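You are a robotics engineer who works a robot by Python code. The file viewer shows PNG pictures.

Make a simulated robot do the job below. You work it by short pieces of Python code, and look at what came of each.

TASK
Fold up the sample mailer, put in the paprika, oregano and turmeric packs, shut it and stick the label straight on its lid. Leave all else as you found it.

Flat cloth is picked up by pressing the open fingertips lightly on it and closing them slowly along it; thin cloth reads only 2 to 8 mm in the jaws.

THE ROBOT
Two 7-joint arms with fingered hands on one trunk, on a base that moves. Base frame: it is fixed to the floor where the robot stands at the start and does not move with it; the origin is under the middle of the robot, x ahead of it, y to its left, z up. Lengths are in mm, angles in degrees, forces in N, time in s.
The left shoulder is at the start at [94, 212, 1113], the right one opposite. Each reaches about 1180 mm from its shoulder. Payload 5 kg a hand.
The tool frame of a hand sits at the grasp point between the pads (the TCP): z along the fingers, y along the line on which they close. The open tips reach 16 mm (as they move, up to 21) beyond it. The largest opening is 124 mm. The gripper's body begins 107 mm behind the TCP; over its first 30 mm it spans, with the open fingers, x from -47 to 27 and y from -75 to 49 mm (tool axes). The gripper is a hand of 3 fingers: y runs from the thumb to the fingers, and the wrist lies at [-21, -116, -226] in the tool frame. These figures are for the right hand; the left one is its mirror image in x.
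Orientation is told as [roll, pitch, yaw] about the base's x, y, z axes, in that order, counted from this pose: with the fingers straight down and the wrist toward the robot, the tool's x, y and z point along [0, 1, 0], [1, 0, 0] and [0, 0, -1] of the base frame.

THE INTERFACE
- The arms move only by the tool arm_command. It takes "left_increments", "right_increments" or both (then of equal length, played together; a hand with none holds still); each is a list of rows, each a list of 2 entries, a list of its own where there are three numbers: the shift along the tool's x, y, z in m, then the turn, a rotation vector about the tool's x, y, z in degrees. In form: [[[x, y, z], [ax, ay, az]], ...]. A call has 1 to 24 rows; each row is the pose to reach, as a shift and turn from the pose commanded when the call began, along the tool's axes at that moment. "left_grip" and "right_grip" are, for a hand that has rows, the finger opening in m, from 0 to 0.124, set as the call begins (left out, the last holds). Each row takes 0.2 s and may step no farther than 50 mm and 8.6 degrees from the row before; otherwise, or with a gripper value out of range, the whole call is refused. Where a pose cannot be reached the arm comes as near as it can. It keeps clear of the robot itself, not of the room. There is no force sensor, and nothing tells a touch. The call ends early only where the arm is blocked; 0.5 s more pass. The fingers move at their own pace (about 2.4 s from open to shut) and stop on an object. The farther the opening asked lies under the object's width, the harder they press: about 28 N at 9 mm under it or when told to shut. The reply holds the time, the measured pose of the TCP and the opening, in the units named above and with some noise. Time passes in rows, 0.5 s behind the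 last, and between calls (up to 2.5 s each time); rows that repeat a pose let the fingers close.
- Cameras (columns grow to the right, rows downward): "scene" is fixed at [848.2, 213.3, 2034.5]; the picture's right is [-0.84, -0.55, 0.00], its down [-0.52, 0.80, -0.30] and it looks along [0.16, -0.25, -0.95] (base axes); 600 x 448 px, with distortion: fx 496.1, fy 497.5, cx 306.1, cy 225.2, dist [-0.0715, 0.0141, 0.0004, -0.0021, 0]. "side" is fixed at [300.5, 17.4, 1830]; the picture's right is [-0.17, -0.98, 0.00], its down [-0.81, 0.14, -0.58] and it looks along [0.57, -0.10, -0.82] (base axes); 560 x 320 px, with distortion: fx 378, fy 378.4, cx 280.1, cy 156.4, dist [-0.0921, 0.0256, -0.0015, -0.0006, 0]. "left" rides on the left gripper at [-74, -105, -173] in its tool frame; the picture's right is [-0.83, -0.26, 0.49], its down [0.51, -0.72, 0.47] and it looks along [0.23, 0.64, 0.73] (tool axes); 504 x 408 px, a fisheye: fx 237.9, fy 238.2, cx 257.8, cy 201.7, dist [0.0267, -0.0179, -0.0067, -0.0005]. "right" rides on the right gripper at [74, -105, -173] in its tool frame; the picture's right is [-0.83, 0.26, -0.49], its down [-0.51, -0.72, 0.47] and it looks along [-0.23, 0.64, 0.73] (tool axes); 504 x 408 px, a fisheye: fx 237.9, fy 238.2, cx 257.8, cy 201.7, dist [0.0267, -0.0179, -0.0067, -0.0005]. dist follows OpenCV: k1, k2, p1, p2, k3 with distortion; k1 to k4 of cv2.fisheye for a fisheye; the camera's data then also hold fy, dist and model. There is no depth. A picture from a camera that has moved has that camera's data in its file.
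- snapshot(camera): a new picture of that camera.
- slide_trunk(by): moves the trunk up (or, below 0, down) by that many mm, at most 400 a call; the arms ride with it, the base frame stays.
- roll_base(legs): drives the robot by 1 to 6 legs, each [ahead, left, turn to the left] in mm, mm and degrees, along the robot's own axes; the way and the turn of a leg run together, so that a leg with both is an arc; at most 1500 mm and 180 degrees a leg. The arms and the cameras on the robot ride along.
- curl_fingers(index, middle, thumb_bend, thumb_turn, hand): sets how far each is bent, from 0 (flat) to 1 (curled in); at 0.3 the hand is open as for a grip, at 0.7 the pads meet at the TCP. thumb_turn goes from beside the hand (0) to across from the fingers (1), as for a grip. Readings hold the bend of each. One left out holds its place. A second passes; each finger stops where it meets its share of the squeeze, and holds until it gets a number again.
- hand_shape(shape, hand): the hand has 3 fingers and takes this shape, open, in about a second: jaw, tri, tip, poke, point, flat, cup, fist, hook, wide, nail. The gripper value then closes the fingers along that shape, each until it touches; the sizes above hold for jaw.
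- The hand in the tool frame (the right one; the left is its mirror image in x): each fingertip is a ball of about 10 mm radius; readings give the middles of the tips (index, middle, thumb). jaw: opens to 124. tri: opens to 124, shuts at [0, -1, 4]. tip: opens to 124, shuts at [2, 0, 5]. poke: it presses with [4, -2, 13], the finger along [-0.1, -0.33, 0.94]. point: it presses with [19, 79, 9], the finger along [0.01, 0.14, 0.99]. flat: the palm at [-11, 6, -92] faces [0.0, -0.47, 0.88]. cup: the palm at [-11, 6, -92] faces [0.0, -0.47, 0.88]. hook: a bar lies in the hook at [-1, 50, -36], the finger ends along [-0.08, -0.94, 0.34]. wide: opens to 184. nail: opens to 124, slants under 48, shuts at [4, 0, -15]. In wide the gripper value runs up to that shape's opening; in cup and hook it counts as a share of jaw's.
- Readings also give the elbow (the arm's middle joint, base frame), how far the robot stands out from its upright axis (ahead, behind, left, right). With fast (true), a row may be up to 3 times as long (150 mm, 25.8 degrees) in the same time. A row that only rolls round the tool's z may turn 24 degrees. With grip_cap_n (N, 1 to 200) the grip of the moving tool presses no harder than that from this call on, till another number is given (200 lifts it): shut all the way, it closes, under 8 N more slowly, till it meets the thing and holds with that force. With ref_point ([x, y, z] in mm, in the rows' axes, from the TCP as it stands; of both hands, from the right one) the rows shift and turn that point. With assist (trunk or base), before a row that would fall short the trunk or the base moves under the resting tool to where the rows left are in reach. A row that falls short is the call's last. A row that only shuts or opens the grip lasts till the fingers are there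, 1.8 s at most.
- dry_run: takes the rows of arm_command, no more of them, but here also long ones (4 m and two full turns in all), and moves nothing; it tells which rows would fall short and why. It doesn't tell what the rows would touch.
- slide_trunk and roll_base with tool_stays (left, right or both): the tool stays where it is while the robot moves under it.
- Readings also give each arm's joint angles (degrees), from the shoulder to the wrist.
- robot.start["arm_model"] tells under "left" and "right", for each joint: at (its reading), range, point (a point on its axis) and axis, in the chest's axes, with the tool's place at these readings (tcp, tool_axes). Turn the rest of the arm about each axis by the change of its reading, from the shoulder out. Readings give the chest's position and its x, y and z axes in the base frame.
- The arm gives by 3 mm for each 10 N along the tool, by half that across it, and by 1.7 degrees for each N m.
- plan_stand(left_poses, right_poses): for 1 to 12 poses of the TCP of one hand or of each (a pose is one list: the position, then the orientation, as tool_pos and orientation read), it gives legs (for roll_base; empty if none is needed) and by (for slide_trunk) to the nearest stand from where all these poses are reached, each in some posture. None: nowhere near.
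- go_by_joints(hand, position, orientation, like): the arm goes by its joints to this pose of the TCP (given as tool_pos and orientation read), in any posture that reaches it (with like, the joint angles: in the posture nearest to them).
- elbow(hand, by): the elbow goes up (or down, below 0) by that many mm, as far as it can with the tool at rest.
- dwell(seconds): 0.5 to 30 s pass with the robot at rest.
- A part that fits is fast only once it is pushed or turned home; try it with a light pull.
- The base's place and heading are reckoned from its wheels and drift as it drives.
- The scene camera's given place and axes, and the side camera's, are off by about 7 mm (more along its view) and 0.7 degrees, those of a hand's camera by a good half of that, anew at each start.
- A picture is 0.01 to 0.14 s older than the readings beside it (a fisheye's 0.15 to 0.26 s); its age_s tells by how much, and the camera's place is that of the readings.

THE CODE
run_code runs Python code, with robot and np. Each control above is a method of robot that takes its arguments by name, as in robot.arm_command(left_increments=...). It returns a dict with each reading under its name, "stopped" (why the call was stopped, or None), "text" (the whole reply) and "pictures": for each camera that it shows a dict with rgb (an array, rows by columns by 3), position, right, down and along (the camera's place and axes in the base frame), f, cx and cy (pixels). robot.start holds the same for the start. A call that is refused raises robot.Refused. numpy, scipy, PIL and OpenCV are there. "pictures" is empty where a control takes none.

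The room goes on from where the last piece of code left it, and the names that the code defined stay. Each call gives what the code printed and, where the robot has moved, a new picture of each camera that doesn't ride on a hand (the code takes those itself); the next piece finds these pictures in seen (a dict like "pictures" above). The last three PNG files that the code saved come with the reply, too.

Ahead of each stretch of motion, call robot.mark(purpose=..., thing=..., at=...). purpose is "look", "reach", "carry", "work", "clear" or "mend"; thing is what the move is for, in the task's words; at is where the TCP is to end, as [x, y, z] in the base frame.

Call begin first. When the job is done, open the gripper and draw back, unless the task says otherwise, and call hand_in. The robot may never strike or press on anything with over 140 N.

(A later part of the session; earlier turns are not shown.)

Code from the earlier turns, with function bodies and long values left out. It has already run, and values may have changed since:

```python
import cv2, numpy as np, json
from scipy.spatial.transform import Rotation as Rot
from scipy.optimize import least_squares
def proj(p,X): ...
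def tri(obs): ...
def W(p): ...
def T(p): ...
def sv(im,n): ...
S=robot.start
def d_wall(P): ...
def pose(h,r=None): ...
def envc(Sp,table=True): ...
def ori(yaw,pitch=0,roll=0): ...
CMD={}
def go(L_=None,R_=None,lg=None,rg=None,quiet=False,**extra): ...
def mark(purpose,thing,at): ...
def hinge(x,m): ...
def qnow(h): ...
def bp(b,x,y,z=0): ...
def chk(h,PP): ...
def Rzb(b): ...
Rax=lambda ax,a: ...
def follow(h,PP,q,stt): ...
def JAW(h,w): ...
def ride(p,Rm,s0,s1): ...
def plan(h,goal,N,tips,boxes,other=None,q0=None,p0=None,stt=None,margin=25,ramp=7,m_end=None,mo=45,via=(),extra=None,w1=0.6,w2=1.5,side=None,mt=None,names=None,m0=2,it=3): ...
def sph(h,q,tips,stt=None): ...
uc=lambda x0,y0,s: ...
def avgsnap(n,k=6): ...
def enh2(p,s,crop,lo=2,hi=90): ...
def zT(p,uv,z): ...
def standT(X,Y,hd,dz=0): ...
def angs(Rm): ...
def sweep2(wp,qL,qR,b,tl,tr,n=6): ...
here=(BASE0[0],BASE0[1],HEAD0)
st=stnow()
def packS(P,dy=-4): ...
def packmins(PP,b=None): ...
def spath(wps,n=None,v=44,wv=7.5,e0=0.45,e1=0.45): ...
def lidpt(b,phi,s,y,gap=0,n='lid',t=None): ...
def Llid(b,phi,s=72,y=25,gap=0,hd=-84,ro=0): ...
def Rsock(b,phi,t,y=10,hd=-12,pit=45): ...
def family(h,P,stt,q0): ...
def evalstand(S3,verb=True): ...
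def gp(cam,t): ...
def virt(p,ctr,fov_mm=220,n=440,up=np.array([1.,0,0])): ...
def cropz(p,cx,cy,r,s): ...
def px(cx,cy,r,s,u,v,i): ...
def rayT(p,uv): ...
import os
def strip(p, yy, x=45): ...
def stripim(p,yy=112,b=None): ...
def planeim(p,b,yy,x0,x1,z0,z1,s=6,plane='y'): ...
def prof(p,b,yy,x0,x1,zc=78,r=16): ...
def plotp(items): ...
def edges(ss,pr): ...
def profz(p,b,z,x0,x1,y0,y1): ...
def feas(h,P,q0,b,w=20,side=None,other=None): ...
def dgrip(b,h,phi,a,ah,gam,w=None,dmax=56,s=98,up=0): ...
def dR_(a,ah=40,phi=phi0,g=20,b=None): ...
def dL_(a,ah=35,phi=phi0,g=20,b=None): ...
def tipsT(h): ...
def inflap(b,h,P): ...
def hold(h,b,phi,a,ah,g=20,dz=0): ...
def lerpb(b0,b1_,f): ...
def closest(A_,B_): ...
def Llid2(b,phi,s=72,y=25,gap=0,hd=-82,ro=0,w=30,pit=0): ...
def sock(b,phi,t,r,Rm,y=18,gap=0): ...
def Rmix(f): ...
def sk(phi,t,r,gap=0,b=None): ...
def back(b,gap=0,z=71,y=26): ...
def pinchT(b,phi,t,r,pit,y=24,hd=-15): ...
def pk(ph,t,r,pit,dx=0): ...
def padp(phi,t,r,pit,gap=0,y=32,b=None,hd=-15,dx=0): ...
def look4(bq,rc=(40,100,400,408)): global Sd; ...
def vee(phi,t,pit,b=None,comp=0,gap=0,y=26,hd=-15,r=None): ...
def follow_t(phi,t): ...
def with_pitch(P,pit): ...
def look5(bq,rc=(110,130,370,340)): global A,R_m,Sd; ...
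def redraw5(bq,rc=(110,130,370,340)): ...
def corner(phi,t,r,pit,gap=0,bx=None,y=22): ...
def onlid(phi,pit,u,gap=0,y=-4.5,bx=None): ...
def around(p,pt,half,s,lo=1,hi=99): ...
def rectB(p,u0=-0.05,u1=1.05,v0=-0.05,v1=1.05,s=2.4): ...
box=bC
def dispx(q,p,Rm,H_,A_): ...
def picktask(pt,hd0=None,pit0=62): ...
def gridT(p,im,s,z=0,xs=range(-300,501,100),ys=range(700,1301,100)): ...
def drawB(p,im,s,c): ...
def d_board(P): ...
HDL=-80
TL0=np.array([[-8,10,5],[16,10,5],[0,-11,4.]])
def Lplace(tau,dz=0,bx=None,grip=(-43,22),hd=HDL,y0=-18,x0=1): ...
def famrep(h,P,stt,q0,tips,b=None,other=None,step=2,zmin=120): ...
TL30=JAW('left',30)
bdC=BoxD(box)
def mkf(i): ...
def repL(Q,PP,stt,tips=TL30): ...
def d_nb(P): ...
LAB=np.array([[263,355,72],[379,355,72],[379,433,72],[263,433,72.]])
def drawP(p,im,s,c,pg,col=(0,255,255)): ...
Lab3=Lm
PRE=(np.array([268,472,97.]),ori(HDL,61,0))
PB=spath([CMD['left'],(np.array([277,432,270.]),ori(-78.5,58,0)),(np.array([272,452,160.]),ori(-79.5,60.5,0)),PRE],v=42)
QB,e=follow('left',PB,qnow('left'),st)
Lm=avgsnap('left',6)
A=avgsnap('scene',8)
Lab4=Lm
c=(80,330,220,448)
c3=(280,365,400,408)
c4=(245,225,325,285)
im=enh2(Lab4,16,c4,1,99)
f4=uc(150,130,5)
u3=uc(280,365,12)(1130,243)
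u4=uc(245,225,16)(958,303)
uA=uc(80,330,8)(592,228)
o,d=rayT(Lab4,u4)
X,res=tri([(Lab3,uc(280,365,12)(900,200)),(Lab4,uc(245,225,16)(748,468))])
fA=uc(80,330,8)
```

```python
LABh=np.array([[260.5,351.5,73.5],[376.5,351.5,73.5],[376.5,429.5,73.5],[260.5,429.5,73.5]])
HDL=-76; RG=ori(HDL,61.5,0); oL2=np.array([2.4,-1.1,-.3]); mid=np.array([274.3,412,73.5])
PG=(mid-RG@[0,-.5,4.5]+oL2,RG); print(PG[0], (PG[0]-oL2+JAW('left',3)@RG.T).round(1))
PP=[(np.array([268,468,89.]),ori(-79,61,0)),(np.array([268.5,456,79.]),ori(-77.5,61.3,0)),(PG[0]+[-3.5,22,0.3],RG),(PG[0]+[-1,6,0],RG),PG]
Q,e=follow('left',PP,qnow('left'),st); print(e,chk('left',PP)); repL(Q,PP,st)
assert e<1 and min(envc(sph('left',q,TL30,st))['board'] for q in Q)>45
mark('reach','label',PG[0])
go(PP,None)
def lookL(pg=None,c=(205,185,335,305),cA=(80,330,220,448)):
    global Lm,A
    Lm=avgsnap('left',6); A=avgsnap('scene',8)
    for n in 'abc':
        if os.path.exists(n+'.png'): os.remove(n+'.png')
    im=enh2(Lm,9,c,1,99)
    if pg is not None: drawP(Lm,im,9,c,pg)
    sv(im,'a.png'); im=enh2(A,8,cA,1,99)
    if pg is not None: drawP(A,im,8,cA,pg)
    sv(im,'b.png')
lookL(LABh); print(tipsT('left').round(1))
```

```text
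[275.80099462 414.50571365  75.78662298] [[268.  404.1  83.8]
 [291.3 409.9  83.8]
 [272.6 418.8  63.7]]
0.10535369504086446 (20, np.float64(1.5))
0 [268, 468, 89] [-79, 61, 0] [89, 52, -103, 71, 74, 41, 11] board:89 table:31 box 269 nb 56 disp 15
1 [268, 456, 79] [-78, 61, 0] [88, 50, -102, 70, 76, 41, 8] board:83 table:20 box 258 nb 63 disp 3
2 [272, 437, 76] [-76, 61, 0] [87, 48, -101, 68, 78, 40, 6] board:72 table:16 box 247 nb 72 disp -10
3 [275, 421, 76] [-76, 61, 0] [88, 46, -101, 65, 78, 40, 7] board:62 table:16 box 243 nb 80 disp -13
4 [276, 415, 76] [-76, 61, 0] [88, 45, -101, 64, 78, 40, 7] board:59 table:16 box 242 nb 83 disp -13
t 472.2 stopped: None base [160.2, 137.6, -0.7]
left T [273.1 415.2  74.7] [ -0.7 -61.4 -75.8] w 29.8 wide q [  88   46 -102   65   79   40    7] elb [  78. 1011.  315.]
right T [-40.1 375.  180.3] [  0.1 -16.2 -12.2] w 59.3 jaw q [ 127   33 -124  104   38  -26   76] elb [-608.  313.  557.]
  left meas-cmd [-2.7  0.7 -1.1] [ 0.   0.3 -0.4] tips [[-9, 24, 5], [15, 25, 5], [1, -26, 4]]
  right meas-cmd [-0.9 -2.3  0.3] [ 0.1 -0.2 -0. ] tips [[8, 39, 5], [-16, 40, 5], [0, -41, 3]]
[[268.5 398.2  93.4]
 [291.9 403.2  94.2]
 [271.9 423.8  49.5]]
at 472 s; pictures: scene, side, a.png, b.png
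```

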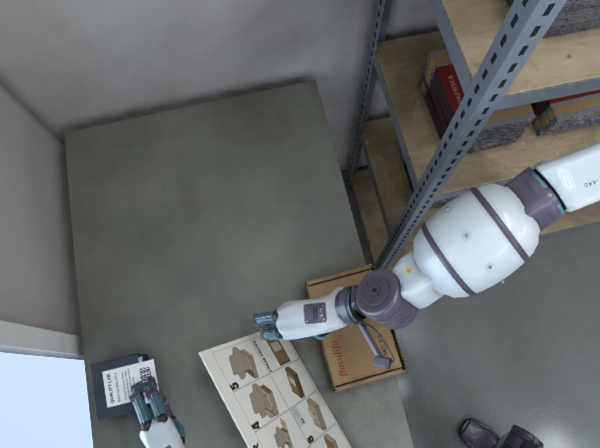

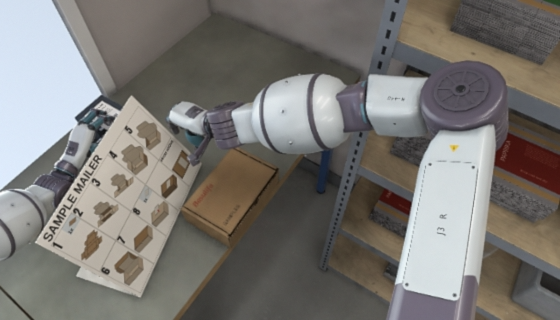

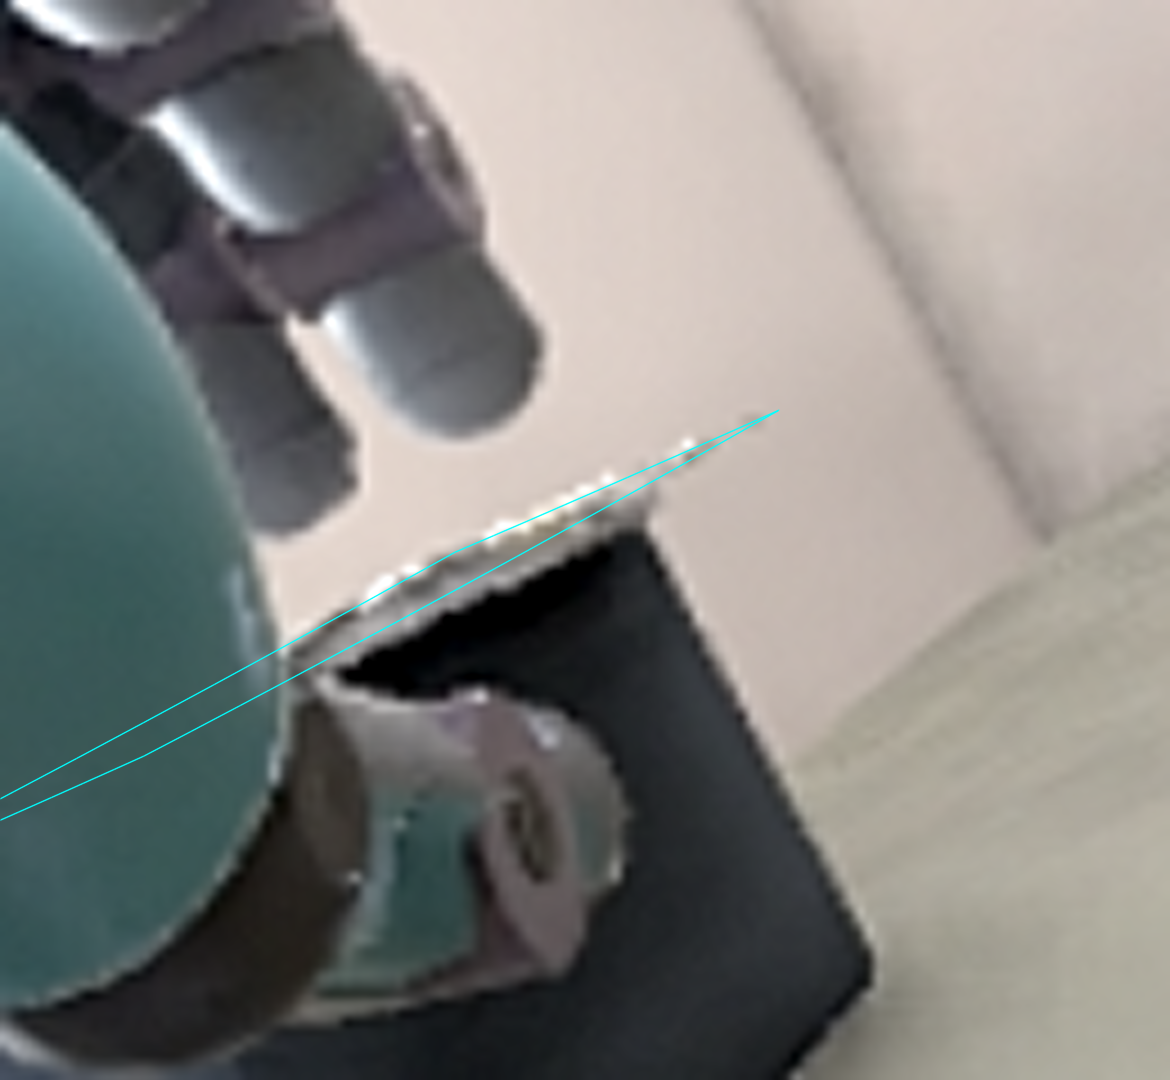

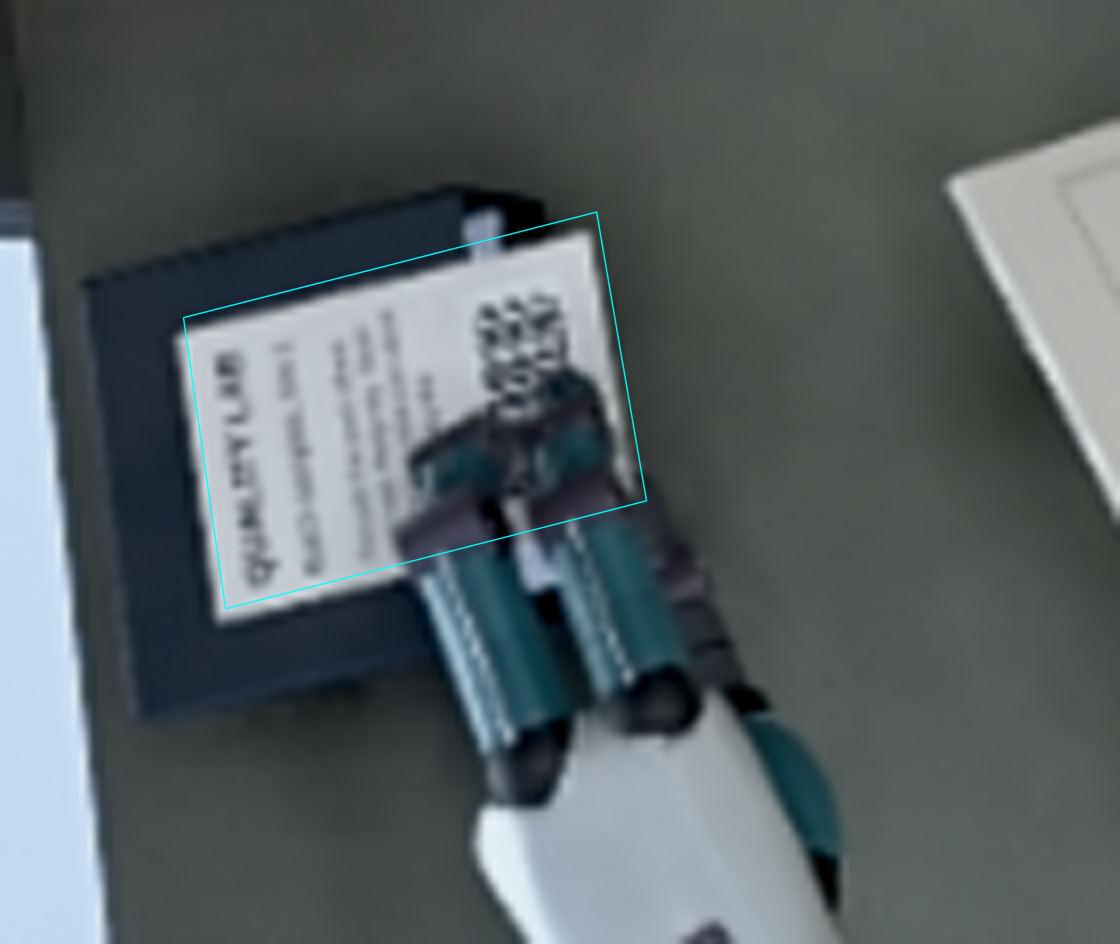

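```python
P1=(PG[0]+[.3,0,1.3],RG)
mark('reach','label',P1[0])
r=go([P1]*4,None,lg=0,grip_cap_n=12)
lookL(LABh); print(tipsT('left').round(1),S['left_fingertips'])
```

```text
t 473.5 stopped: None base [160.2, 137.6, -0.7]
left T [272.  414.7  77.3] [ -0.6 -61.4 -75.8] w 0.0 wide q [  88   46 -101   65   79   40    7] elb [  76. 1010.  314.]
right T [-40.4 375.3 180.4] [  0.1 -16.2 -12.2] w 59.3 jaw q [ 127   33 -124  104   38  -26   76] elb [-608.  313.  557.]
  left meas-cmd [-4.1  0.2  0.2] [ 0.   0.3 -0.3] tips [[-9, 9, 6], [16, 9, 4], [0, -14, 4]]
  right meas-cmd [-1.2 -2.   0.4] [ 0.1 -0.2 -0. ] tips [[8, 39, 5], [-16, 40, 5], [0, -41, 3]]
[[266.  403.2  82.1]
 [289.  410.4  82.9]
 [271.6 417.9  62.6]] [[-8.6, 8.8, 6.3], [15.5, 8.9, 4.5], [0.4, -14.4, 4.2]]
at 474 s; pictures: scene, side, a.png, b.png
```

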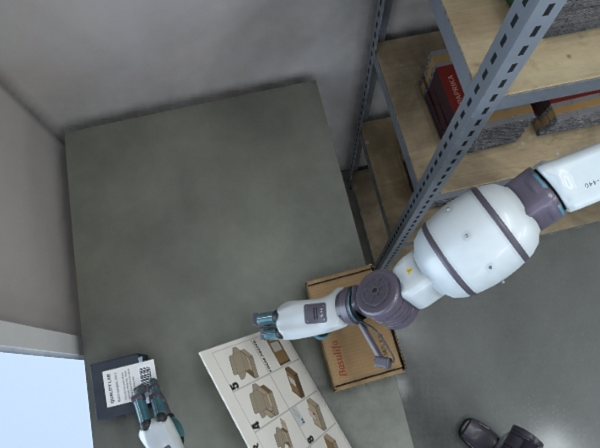

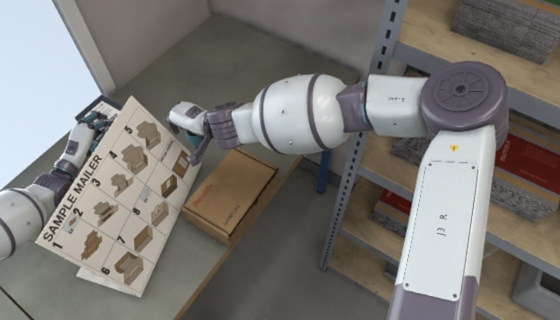

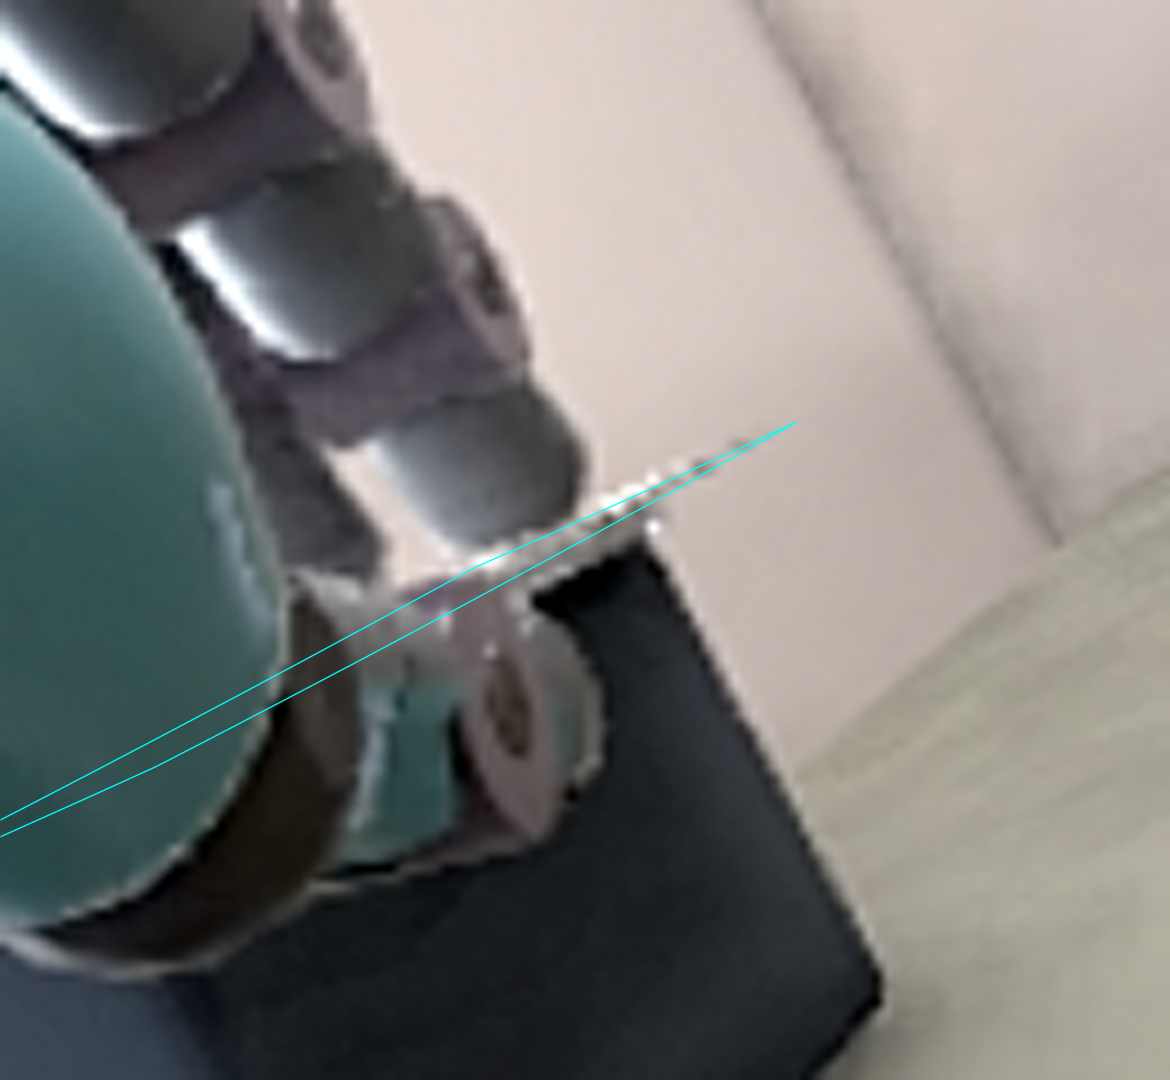

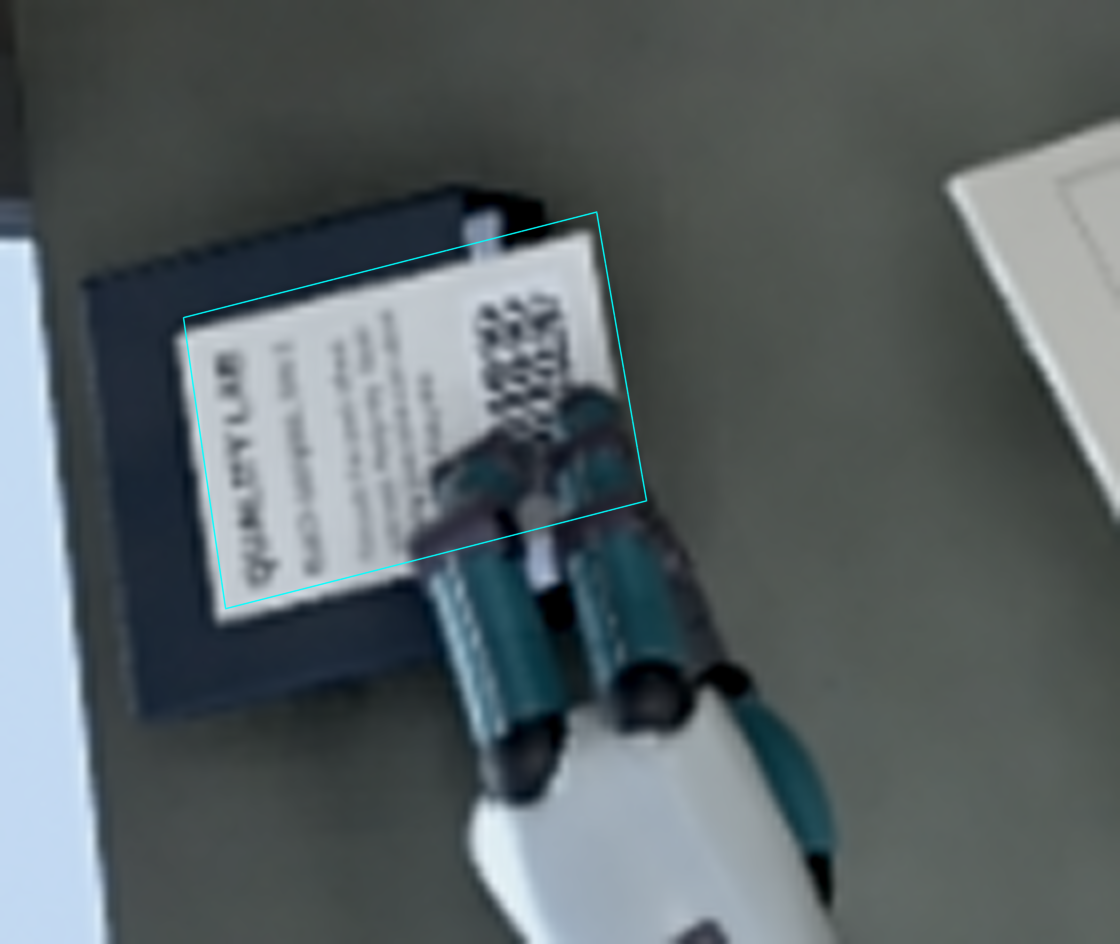

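```python
P1=CMD['left']
PP=[(P1[0]+[-1.5,0,2],ori(HDL,61.9,0)),(P1[0]+[-4.5,0,6],ori(HDL,62.6,0)),(P1[0]+[-8,0,11],ori(HDL,63.5,0))]
mark('work','label',PP[-1][0])
r=go(PP,None)
lookL(LABh); print(tipsT('left').round(1),S['left_fingertips'])
```

```text
t 474.6 stopped: None base [160.2, 137.6, -0.7]
left T [263.9 413.7  88.7] [ -0.6 -63.4 -75.8] w 0.9 wide q [  87   46 -100   67   79   41    5] elb [  76. 1017.  310.]
right T [-40.3 375.4 180.4] [  0.1 -16.2 -12.2] w 59.3 jaw q [ 127   33 -124  104   38  -26   76] elb [-608.  313.  557.]
  left meas-cmd [-4.2 -0.8  0.6] [ 0.   0.3 -0.3] tips [[-8, 5, 5], [15, 9, 4], [0, -10, 3]]
  right meas-cmd [-1.1 -2.   0.4] [ 0.1 -0.2 -0. ] tips [[8, 39, 5], [-16, 40, 5], [0, -41, 3]]
[[257.7 405.6  91. ]
 [280.1 409.6  95.2]
 [263.5 415.6  78. ]] [[-8.0, 4.9, 4.8], [14.7, 9.4, 4.1], [0.1, -10.4, 3.1]]
at 475 s; pictures: scene, side, a.png, b.png
```

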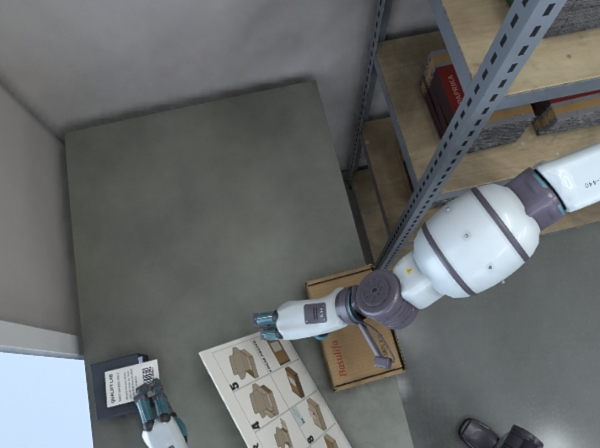

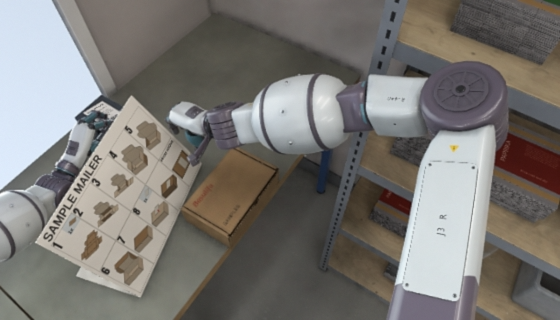

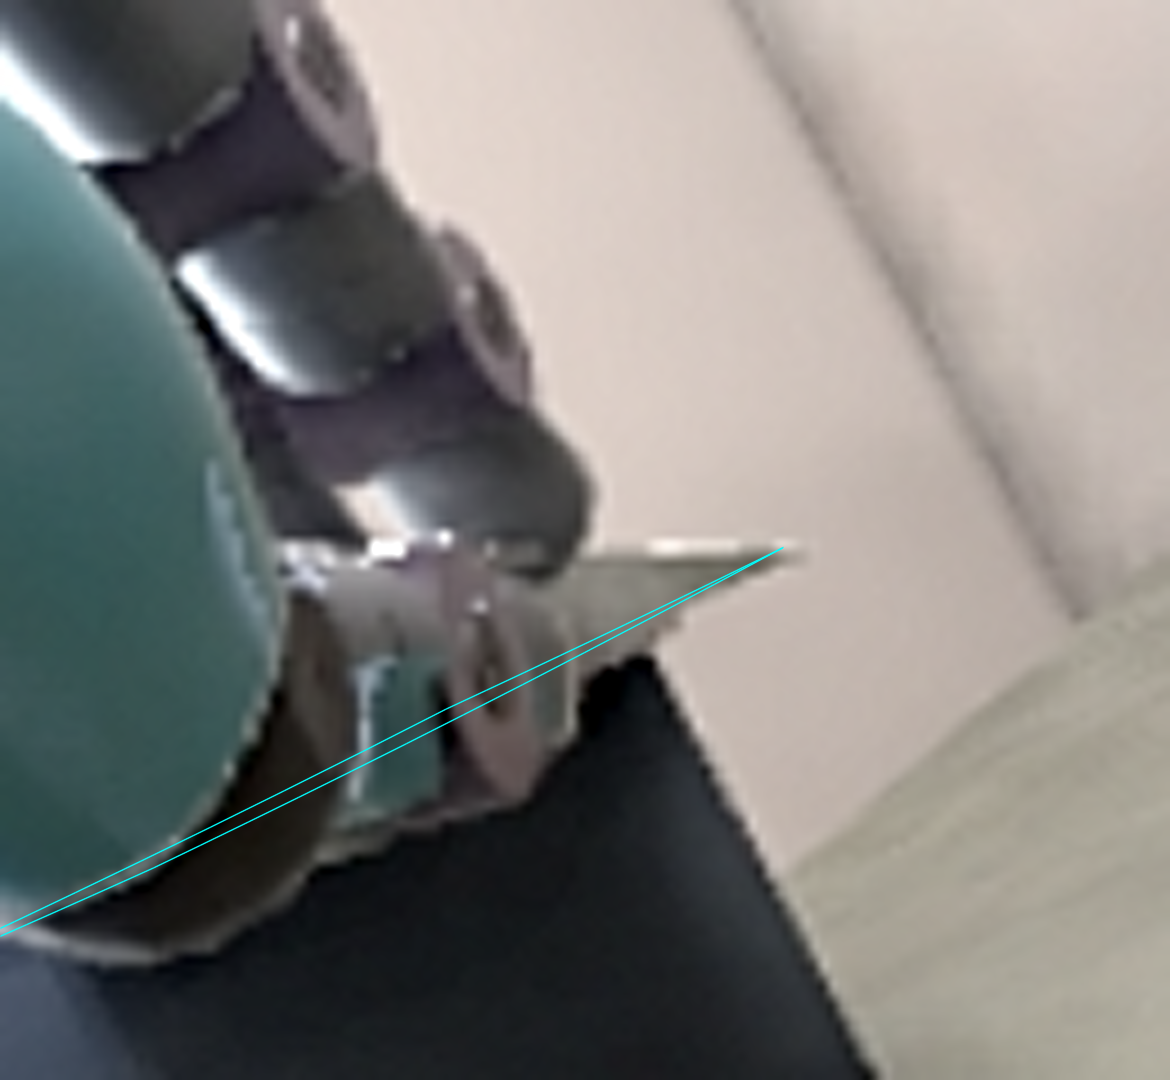

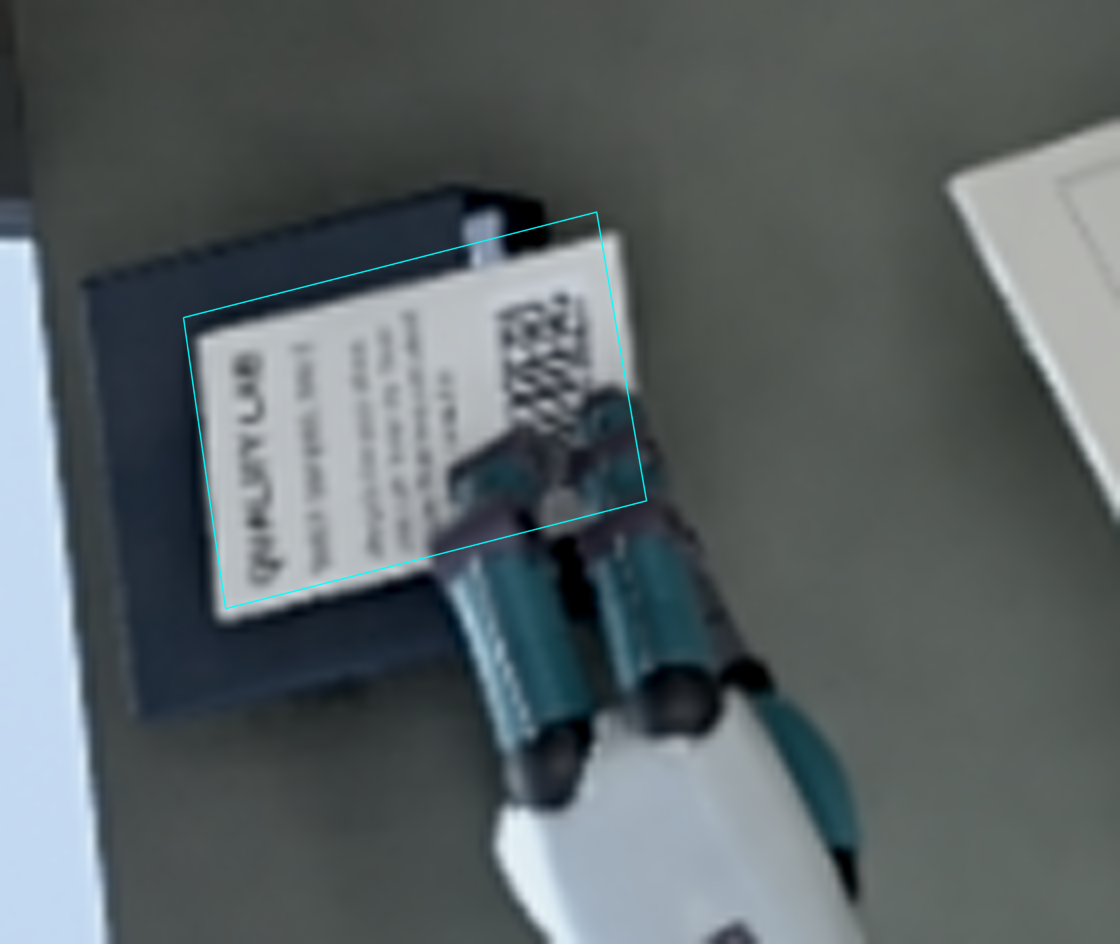

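```python
P1=CMD['left']
PP=[(P1[0]+[-1,0,7],ori(HDL,64.8,0)),(P1[0]+[-2,1,19],ori(HDL,67,0)),(P1[0]+[-2,2,35],ori(HDL,69,0)),(P1[0]+[0,4,52],ori(HDL,70,0))]
Q,e=follow('left',PP,qnow('left'),st); repL(Q,PP,st,TL0)
mark('carry','label',PP[-1][0])
r=go(PP,None,grip_cap_n=7)
lookL(None,c=(185,185,335,325)); print(tipsT('left').round(1),S['left_fingertips'])
R_m=avgsnap('right',5); sv(around(R_m,pose('left')[0],45,11)[0],'c.png')
```

```text
0 [267, 415, 95] [-76, 65, 0] [87, 46, -100, 67, 79, 42, 5] board:59 table:20 box 234 nb 82 disp -3
1 [266, 416, 107] [-76, 67, 0] [87, 47, -99, 67, 79, 44, 5] board:59 table:23 box 233 nb 81 disp 8
2 [266, 417, 123] [-76, 69, 0] [87, 47, -98, 68, 79, 45, 4] board:60 table:30 box 234 nb 79 disp 24
3 [268, 419, 140] [-76, 70, 0] [88, 48, -98, 69, 79, 45, 4] board:63 table:42 box 237 nb 75 disp 39
t 476.0 stopped: None base [160.2, 137.6, -0.7]
left T [263.9 416.8 139.2] [ -1.1 -69.7 -75.6] w 0.7 wide q [ 88  48 -98  70  80  45   4] elb [  78. 1030.  321.]
right T [-40.2 375.2 180.1] [  0.1 -16.2 -12.2] w 59.3 jaw q [ 127   33 -124  104   38  -26   76] elb [-607.  313.  558.]
  left meas-cmd [-4.2 -1.7 -0.9] [ 0.2  0.4 -0.6] tips [[-8, 5, 5], [15, 8, 4], [0, -10, 3]]
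  right meas-cmd [-1.  -2.1  0.1] [ 0.1 -0.2 -0. ] tips [[8, 39, 5], [-16, 40, 5], [0, -41, 3]]
[[257.6 408.9 142.2]
 [279.9 414.  145.3]
 [263.8 417.5 128.4]] [[-8.0, 4.9, 4.8], [14.9, 8.1, 3.9], [0.1, -10.4, 3.1]]
at 476 s; pictures: scene, side, a.png, b.png, c.png
```

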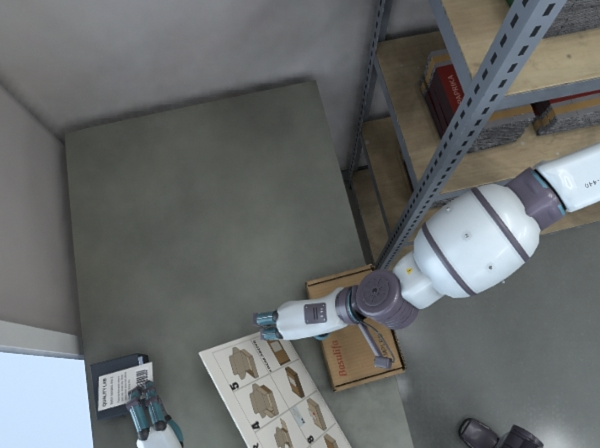

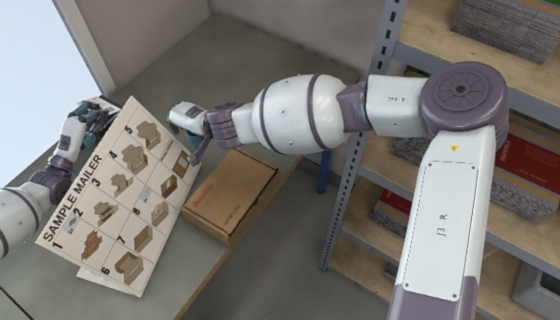

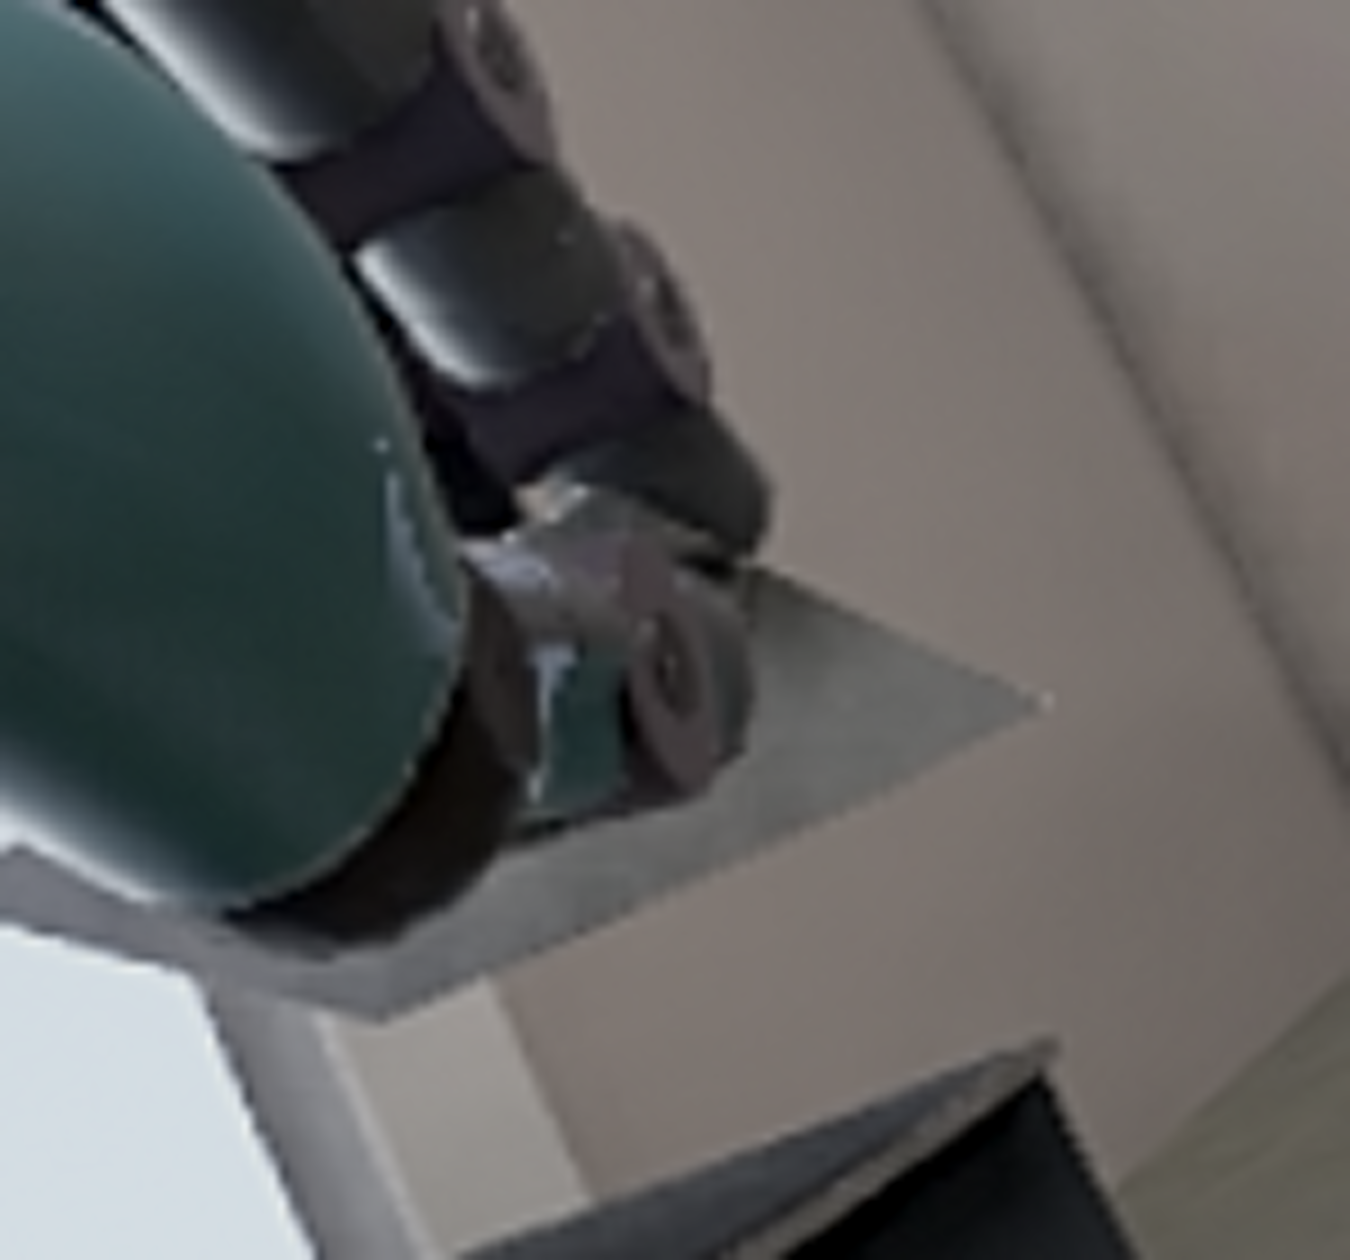

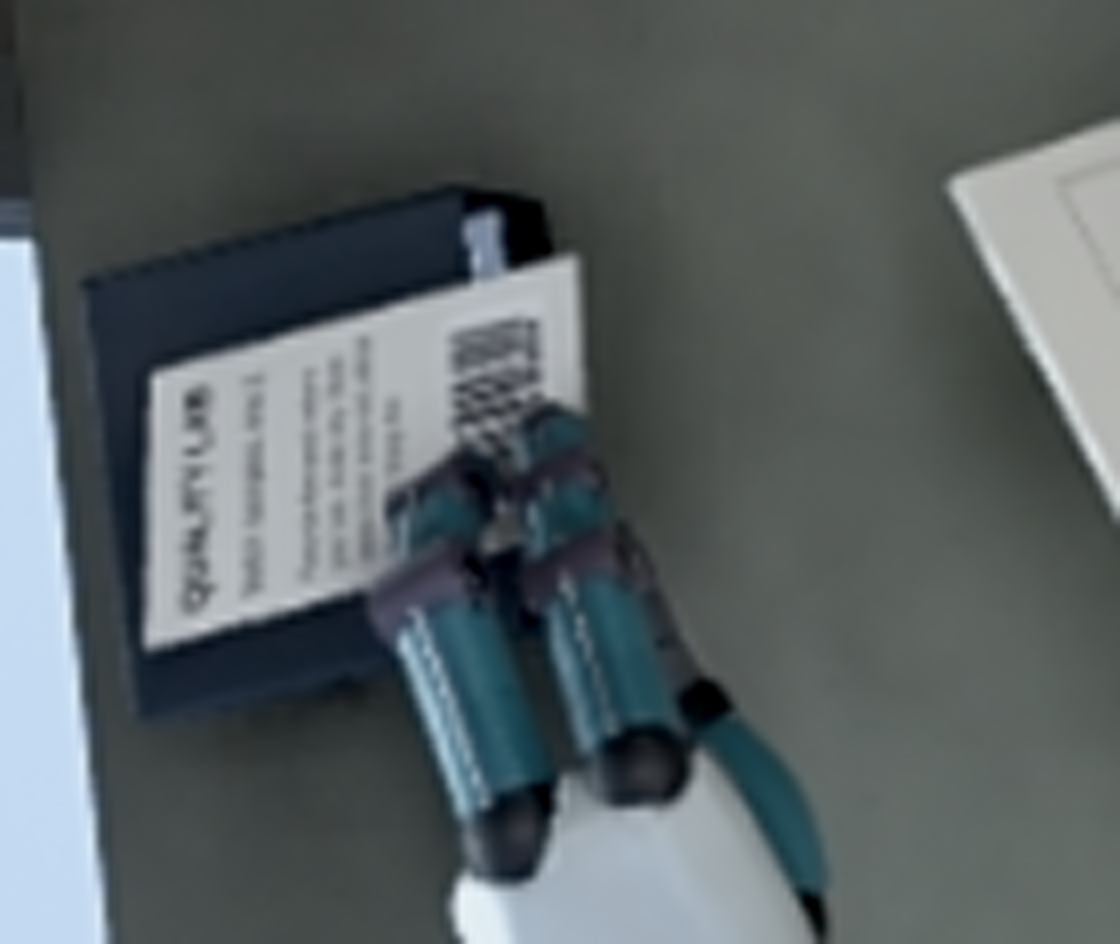

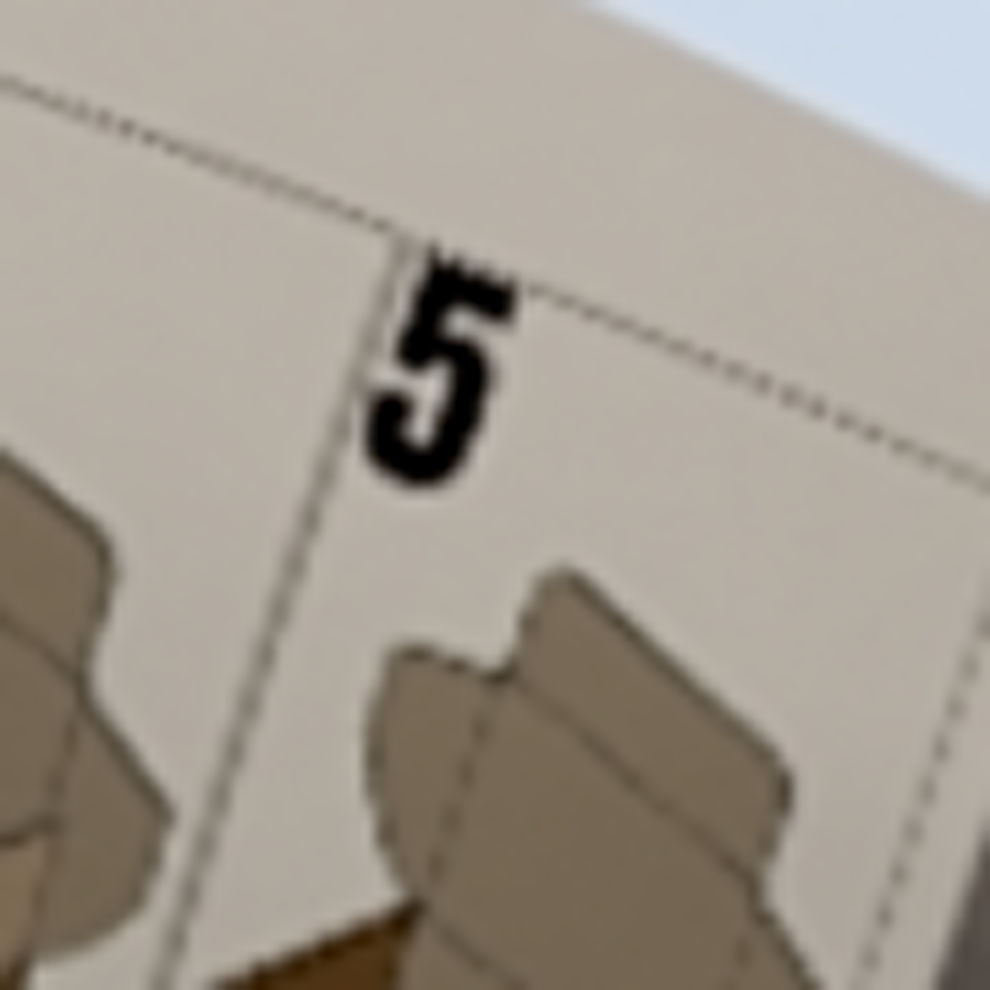

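```python
for n in 'abc':
    if os.path.exists(n+'.png'): os.remove(n+'.png')
LC=dict(FR=(-58,-39,0),BR=(58,-39,0),BL=(58,39,0),FL=(-58,39,0)); LPG=np.array(list(LC.values()),float)
fl9=uc(185,185,9); fA=uc(80,330,8)
obs=[(Lm,'FR',fl9(1052,703),0),(Lm,'BR',fl9(385,1022),0),(Lm,'FL',fl9(585,483),0),(A,'FR',fA(580,253),1),(A,'BR',fA(152,372),1),(A,'BL',fA(143,651),1)]
def fitlab(obs,v0,off=(2,4.2,0),wo=.5):
    def f(v):
        Rl=Rot.from_euler('xyz',v[3:6],degrees=True).as_matrix(); r=[proj(p_,W(v[:3]+Rl@LC[k]+s_*v[6:9]))[0]-uv for p_,k,uv,s_ in obs]
        return np.r_[np.concatenate(r),wo*(v[6:9]-off)]
    so=least_squares(f,np.r_[v0,off]); print(so.x.round(1),so.fun.round(1)); return so.x[:3],Rot.from_euler('xyz',so.x[3:6],degrees=True).as_matrix()
cL,RL=fitlab(obs,[310,395,125,20,0,0])
p,Rm=pose('left'); GL=(Rm.T@(cL-p),Rm.T@RL); print(GL[0].round(1),GL[1].round(3)); print('tips in label frame',((tipsT('left')-cL)@RL).round(1))
c=(140,200,320,320); im=enh2(Lm,8,c,1,99); drawP(Lm,im,8,c,cL+LPG@RL.T); sv(im,'a.png')
```

```text
[311.9 397.6 127.   24.8  -0.2   0.4   1.6   4.6  -0.2] [ 0.4 -0.3 -0.6  0.3  0.   0.1  0.   0.4 -0.1 -0.4 -0.2 -0.1 -0.2  0.2 -0.1]
[42.3 -0.9 32.1] [[ 0.974  0.199 -0.103]
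 [ 0.087  0.087  0.992]
 [ 0.207 -0.976  0.067]]
tips in label frame [[-54.2  17.2   9.1]
 [-31.8  22.9   9.8]
 [-48.   19.1  -7.1]]
at 476 s; pictures: a.png
```

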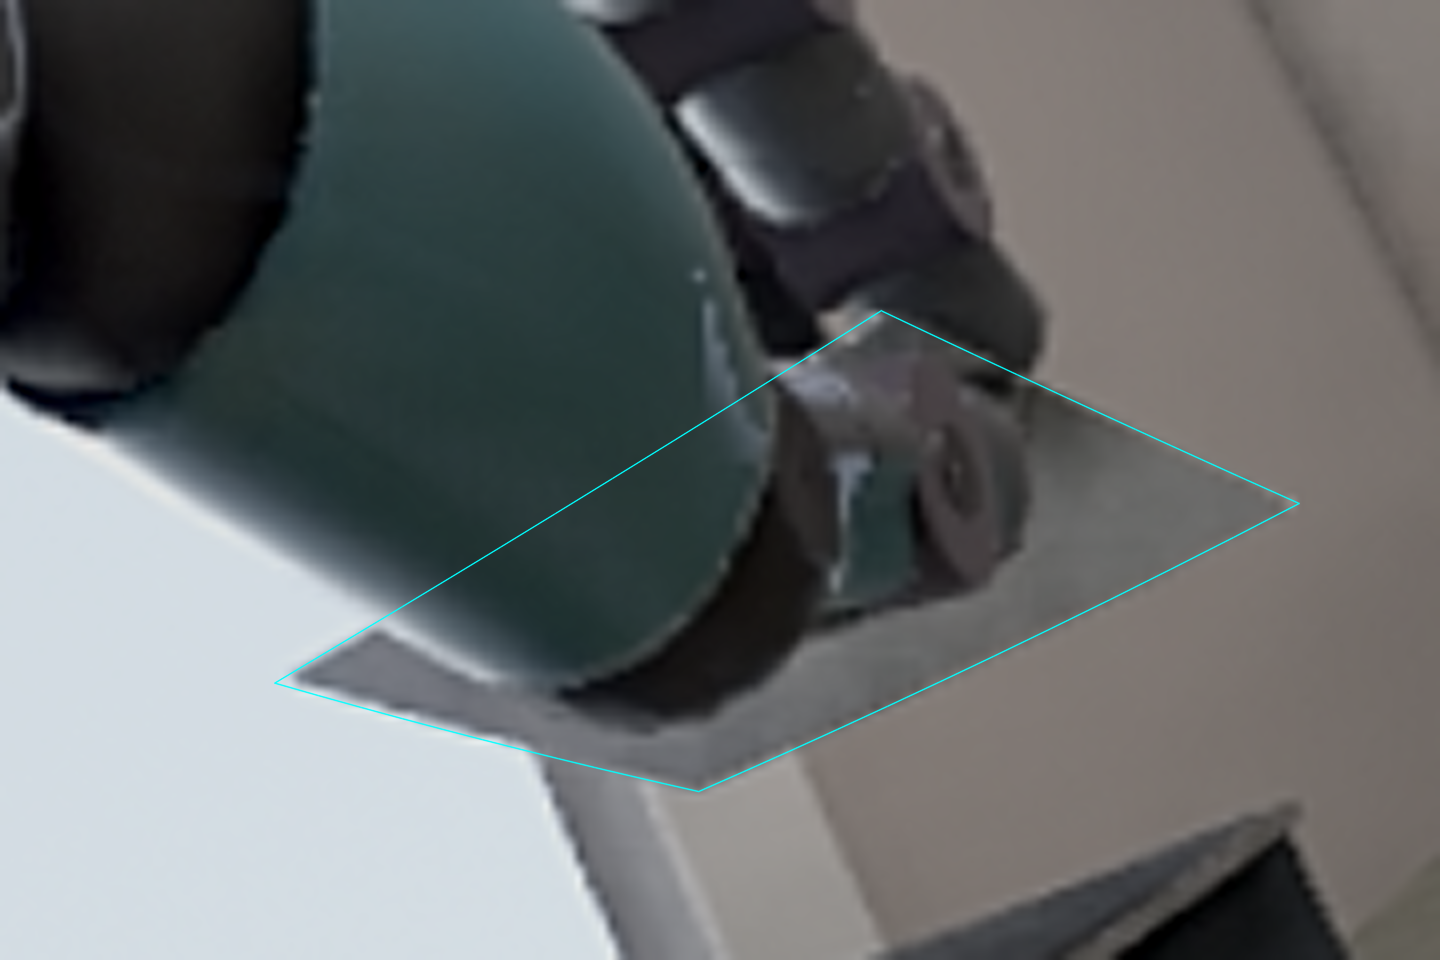

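```python
TLn=np.array(S['left_fingertips']); stN=st; SN=here; SF2=(-822,955,here[2]); stF2=standT(*SF2)
LS=np.array([[x,y,0] for x in (-58,0,58) for y in (-39,39)],float)
def labS(p,Rm): return np.c_[p+(GL[0]+LS@GL[1].T)@Rm.T,np.full(6,2)]
def Lpl(tau,dz=0,dx=0,dy=0,dyaw=0,bx=None,x0=1,y0=-18,ry=0):
    bx=bx or box; Rl=Rzb(bx)@Rax('z',dyaw)@Rax('y',ry)@Rax('x',tau); c_=bp(bx,x0+dx,y0-39+dy,80+dz)+Rl@[0,39,0]; Rm=Rl@GL[1].T
    return c_-Rm@GL[0],Rm
PP0=Lpl(30,22); print(PP0[0].round(),np.round(angs(PP0[1]),1))
TRV=(np.array([270,432,358.]),ori(-77,57,0))
PC=spath([CMD['left'],(np.array([274,424,250.]),ori(-76.5,64,0)),TRV],v=42); QC,e=follow('left',PC,qnow('left'),st); print(e,chk('left',PC)); repL(QC,PC,st,TLn)
print('label wall',min(d_wall(labS(*P)[:,:3]).min() for P in PC))
print(sweep2([SN,SF2],QC[-1],qnow('right'),box,TLn,JAW('right',60),n=16),'label-board',min(d_board(labS(TRV[0]+[-k,0,0],TRV[1])[:,:3]).min() for k in range(0,260,10)))
TRF=ride(*TRV,stN,stF2); ND=12
def exL(i,q,p,Rm,H_,A_):
    Sp=np.r_[H_,A_[2:],labS(p,Rm)]; return np.r_[hinge(d_board(Sp[:,:3])-Sp[:,3],60),hinge(bdC.d(labS(p,Rm)).min(0),min(50,15+12*(ND-1-i)))]
QD,PD=plan('left',PP0,ND,TLn,box,q0=QC[-1],p0=TRF,stt=stF2,margin=40,m_end=15,m0=40,via=[(np.array([-150,415,290.]),ori(-77,60,0))],extra=exL)
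repL(QD,PD,stF2,TLn); print([round(d_board(labS(*P)[:,:3]).min()) for P in PD])
```

```text
[-226.  392.  136.] [-76.6  64.5  -0.6]
0.024016514188664465 (39, np.float64(2.5))
0 [270, 419, 158] [-76, 69, 0] [90, 49, -98, 71, 80, 43, 4] board:64 table:64 box 241 nb 70 disp 57
1 [272, 421, 190] [-76, 67, 0] [92, 51, -98, 75, 81, 38, 3] board:67 table:104 box 254 nb 61 disp 90
2 [274, 423, 229] [-76, 65, 0] [96, 54, -98, 78, 82, 33, 3] board:77 box 274 nb 58 disp 131
3 [274, 425, 269] [-77, 63, 0] [100, 56, -97, 81, 84, 26, 2] board:61 box 299 nb 63 disp 172
4 [273, 428, 308] [-77, 60, 0] [103, 57, -97, 84, 85, 20, 2] board:69 box 329 nb 71 disp 212
5 [271, 431, 340] [-77, 58, 0] [106, 59, -96, 86, 86, 15, 3] board:92 box 356 nb 83 disp 245
6 [270, 432, 358] [-77, 57, 0] [108, 59, -96, 87, 87, 12, 3] board:108 box 371 nb 91 disp 263
label wall 71.25735202543905
{'left': [504, 53, 155, 281, 318], 'right': [43, 59, 430, 77, 157]} label-board 48.90674080227393
cost 72 ikerr 0.1 step 37 3.4
0 [-10, 420, 356] [-79, 59, -1] [106, 58, -95, 88, 88, 14, -1] board:68 box 267 nb 251 disp 376
1 [-37, 406, 346] [-81, 61, -1] [104, 57, -94, 89, 90, 17, -5] board:71 box 247 nb 240 disp 389
2 [-61, 396, 332] [-82, 63, -2] [102, 56, -94, 91, 92, 20, -9] board:70 box 222 nb 227 disp 397
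3 [-84, 388, 314] [-83, 64, -2] [100, 55, -94, 92, 94, 22, -12] board:69 box 197 nb 213 disp 404
4 [-104, 383, 295] [-83, 65, -2] [98, 54, -94, 93, 96, 25, -16] board:71 box 174 nb 198 disp 407
5 [-124, 380, 274] [-83, 65, -2] [96, 53, -94, 94, 99, 28, -20] board:73 box 152 nb 183 disp 412
6 [-142, 378, 252] [-82, 66, -2] [94, 52, -94, 95, 101, 30, -24] board:75 box 131 nb 168 disp 419
7 [-160, 378, 229] [-82, 66, -1] [92, 51, -94, 97, 103, 33, -28] board:78 box 112 nb 153 disp 429
8 [-177, 380, 206] [-81, 66, -1] [90, 50, -95, 98, 105, 36, -32] board:81 box 95 nb 138 disp 438
9 [-194, 383, 183] [-80, 66, -1] [88, 50, -95, 99, 107, 39, -35] board:85 table:104 box 77 nb 123 disp 447
10 [-210, 387, 159] [-78, 65, -1] [86, 49, -96, 100, 110, 41, -39] board:91 table:83 box 54 nb 108 disp 457
11 [-226, 392, 136] [-77, 65, -1] [84, 48, -96, 101, 112, 44, -43] board:97 table:64 box 31 nb 94 disp 469
[62, 82, 101, 111, 120, 127, 131, 135, 137, 137, 136, 134]
at 476 s; pictures: none, as the robot has not moved
```

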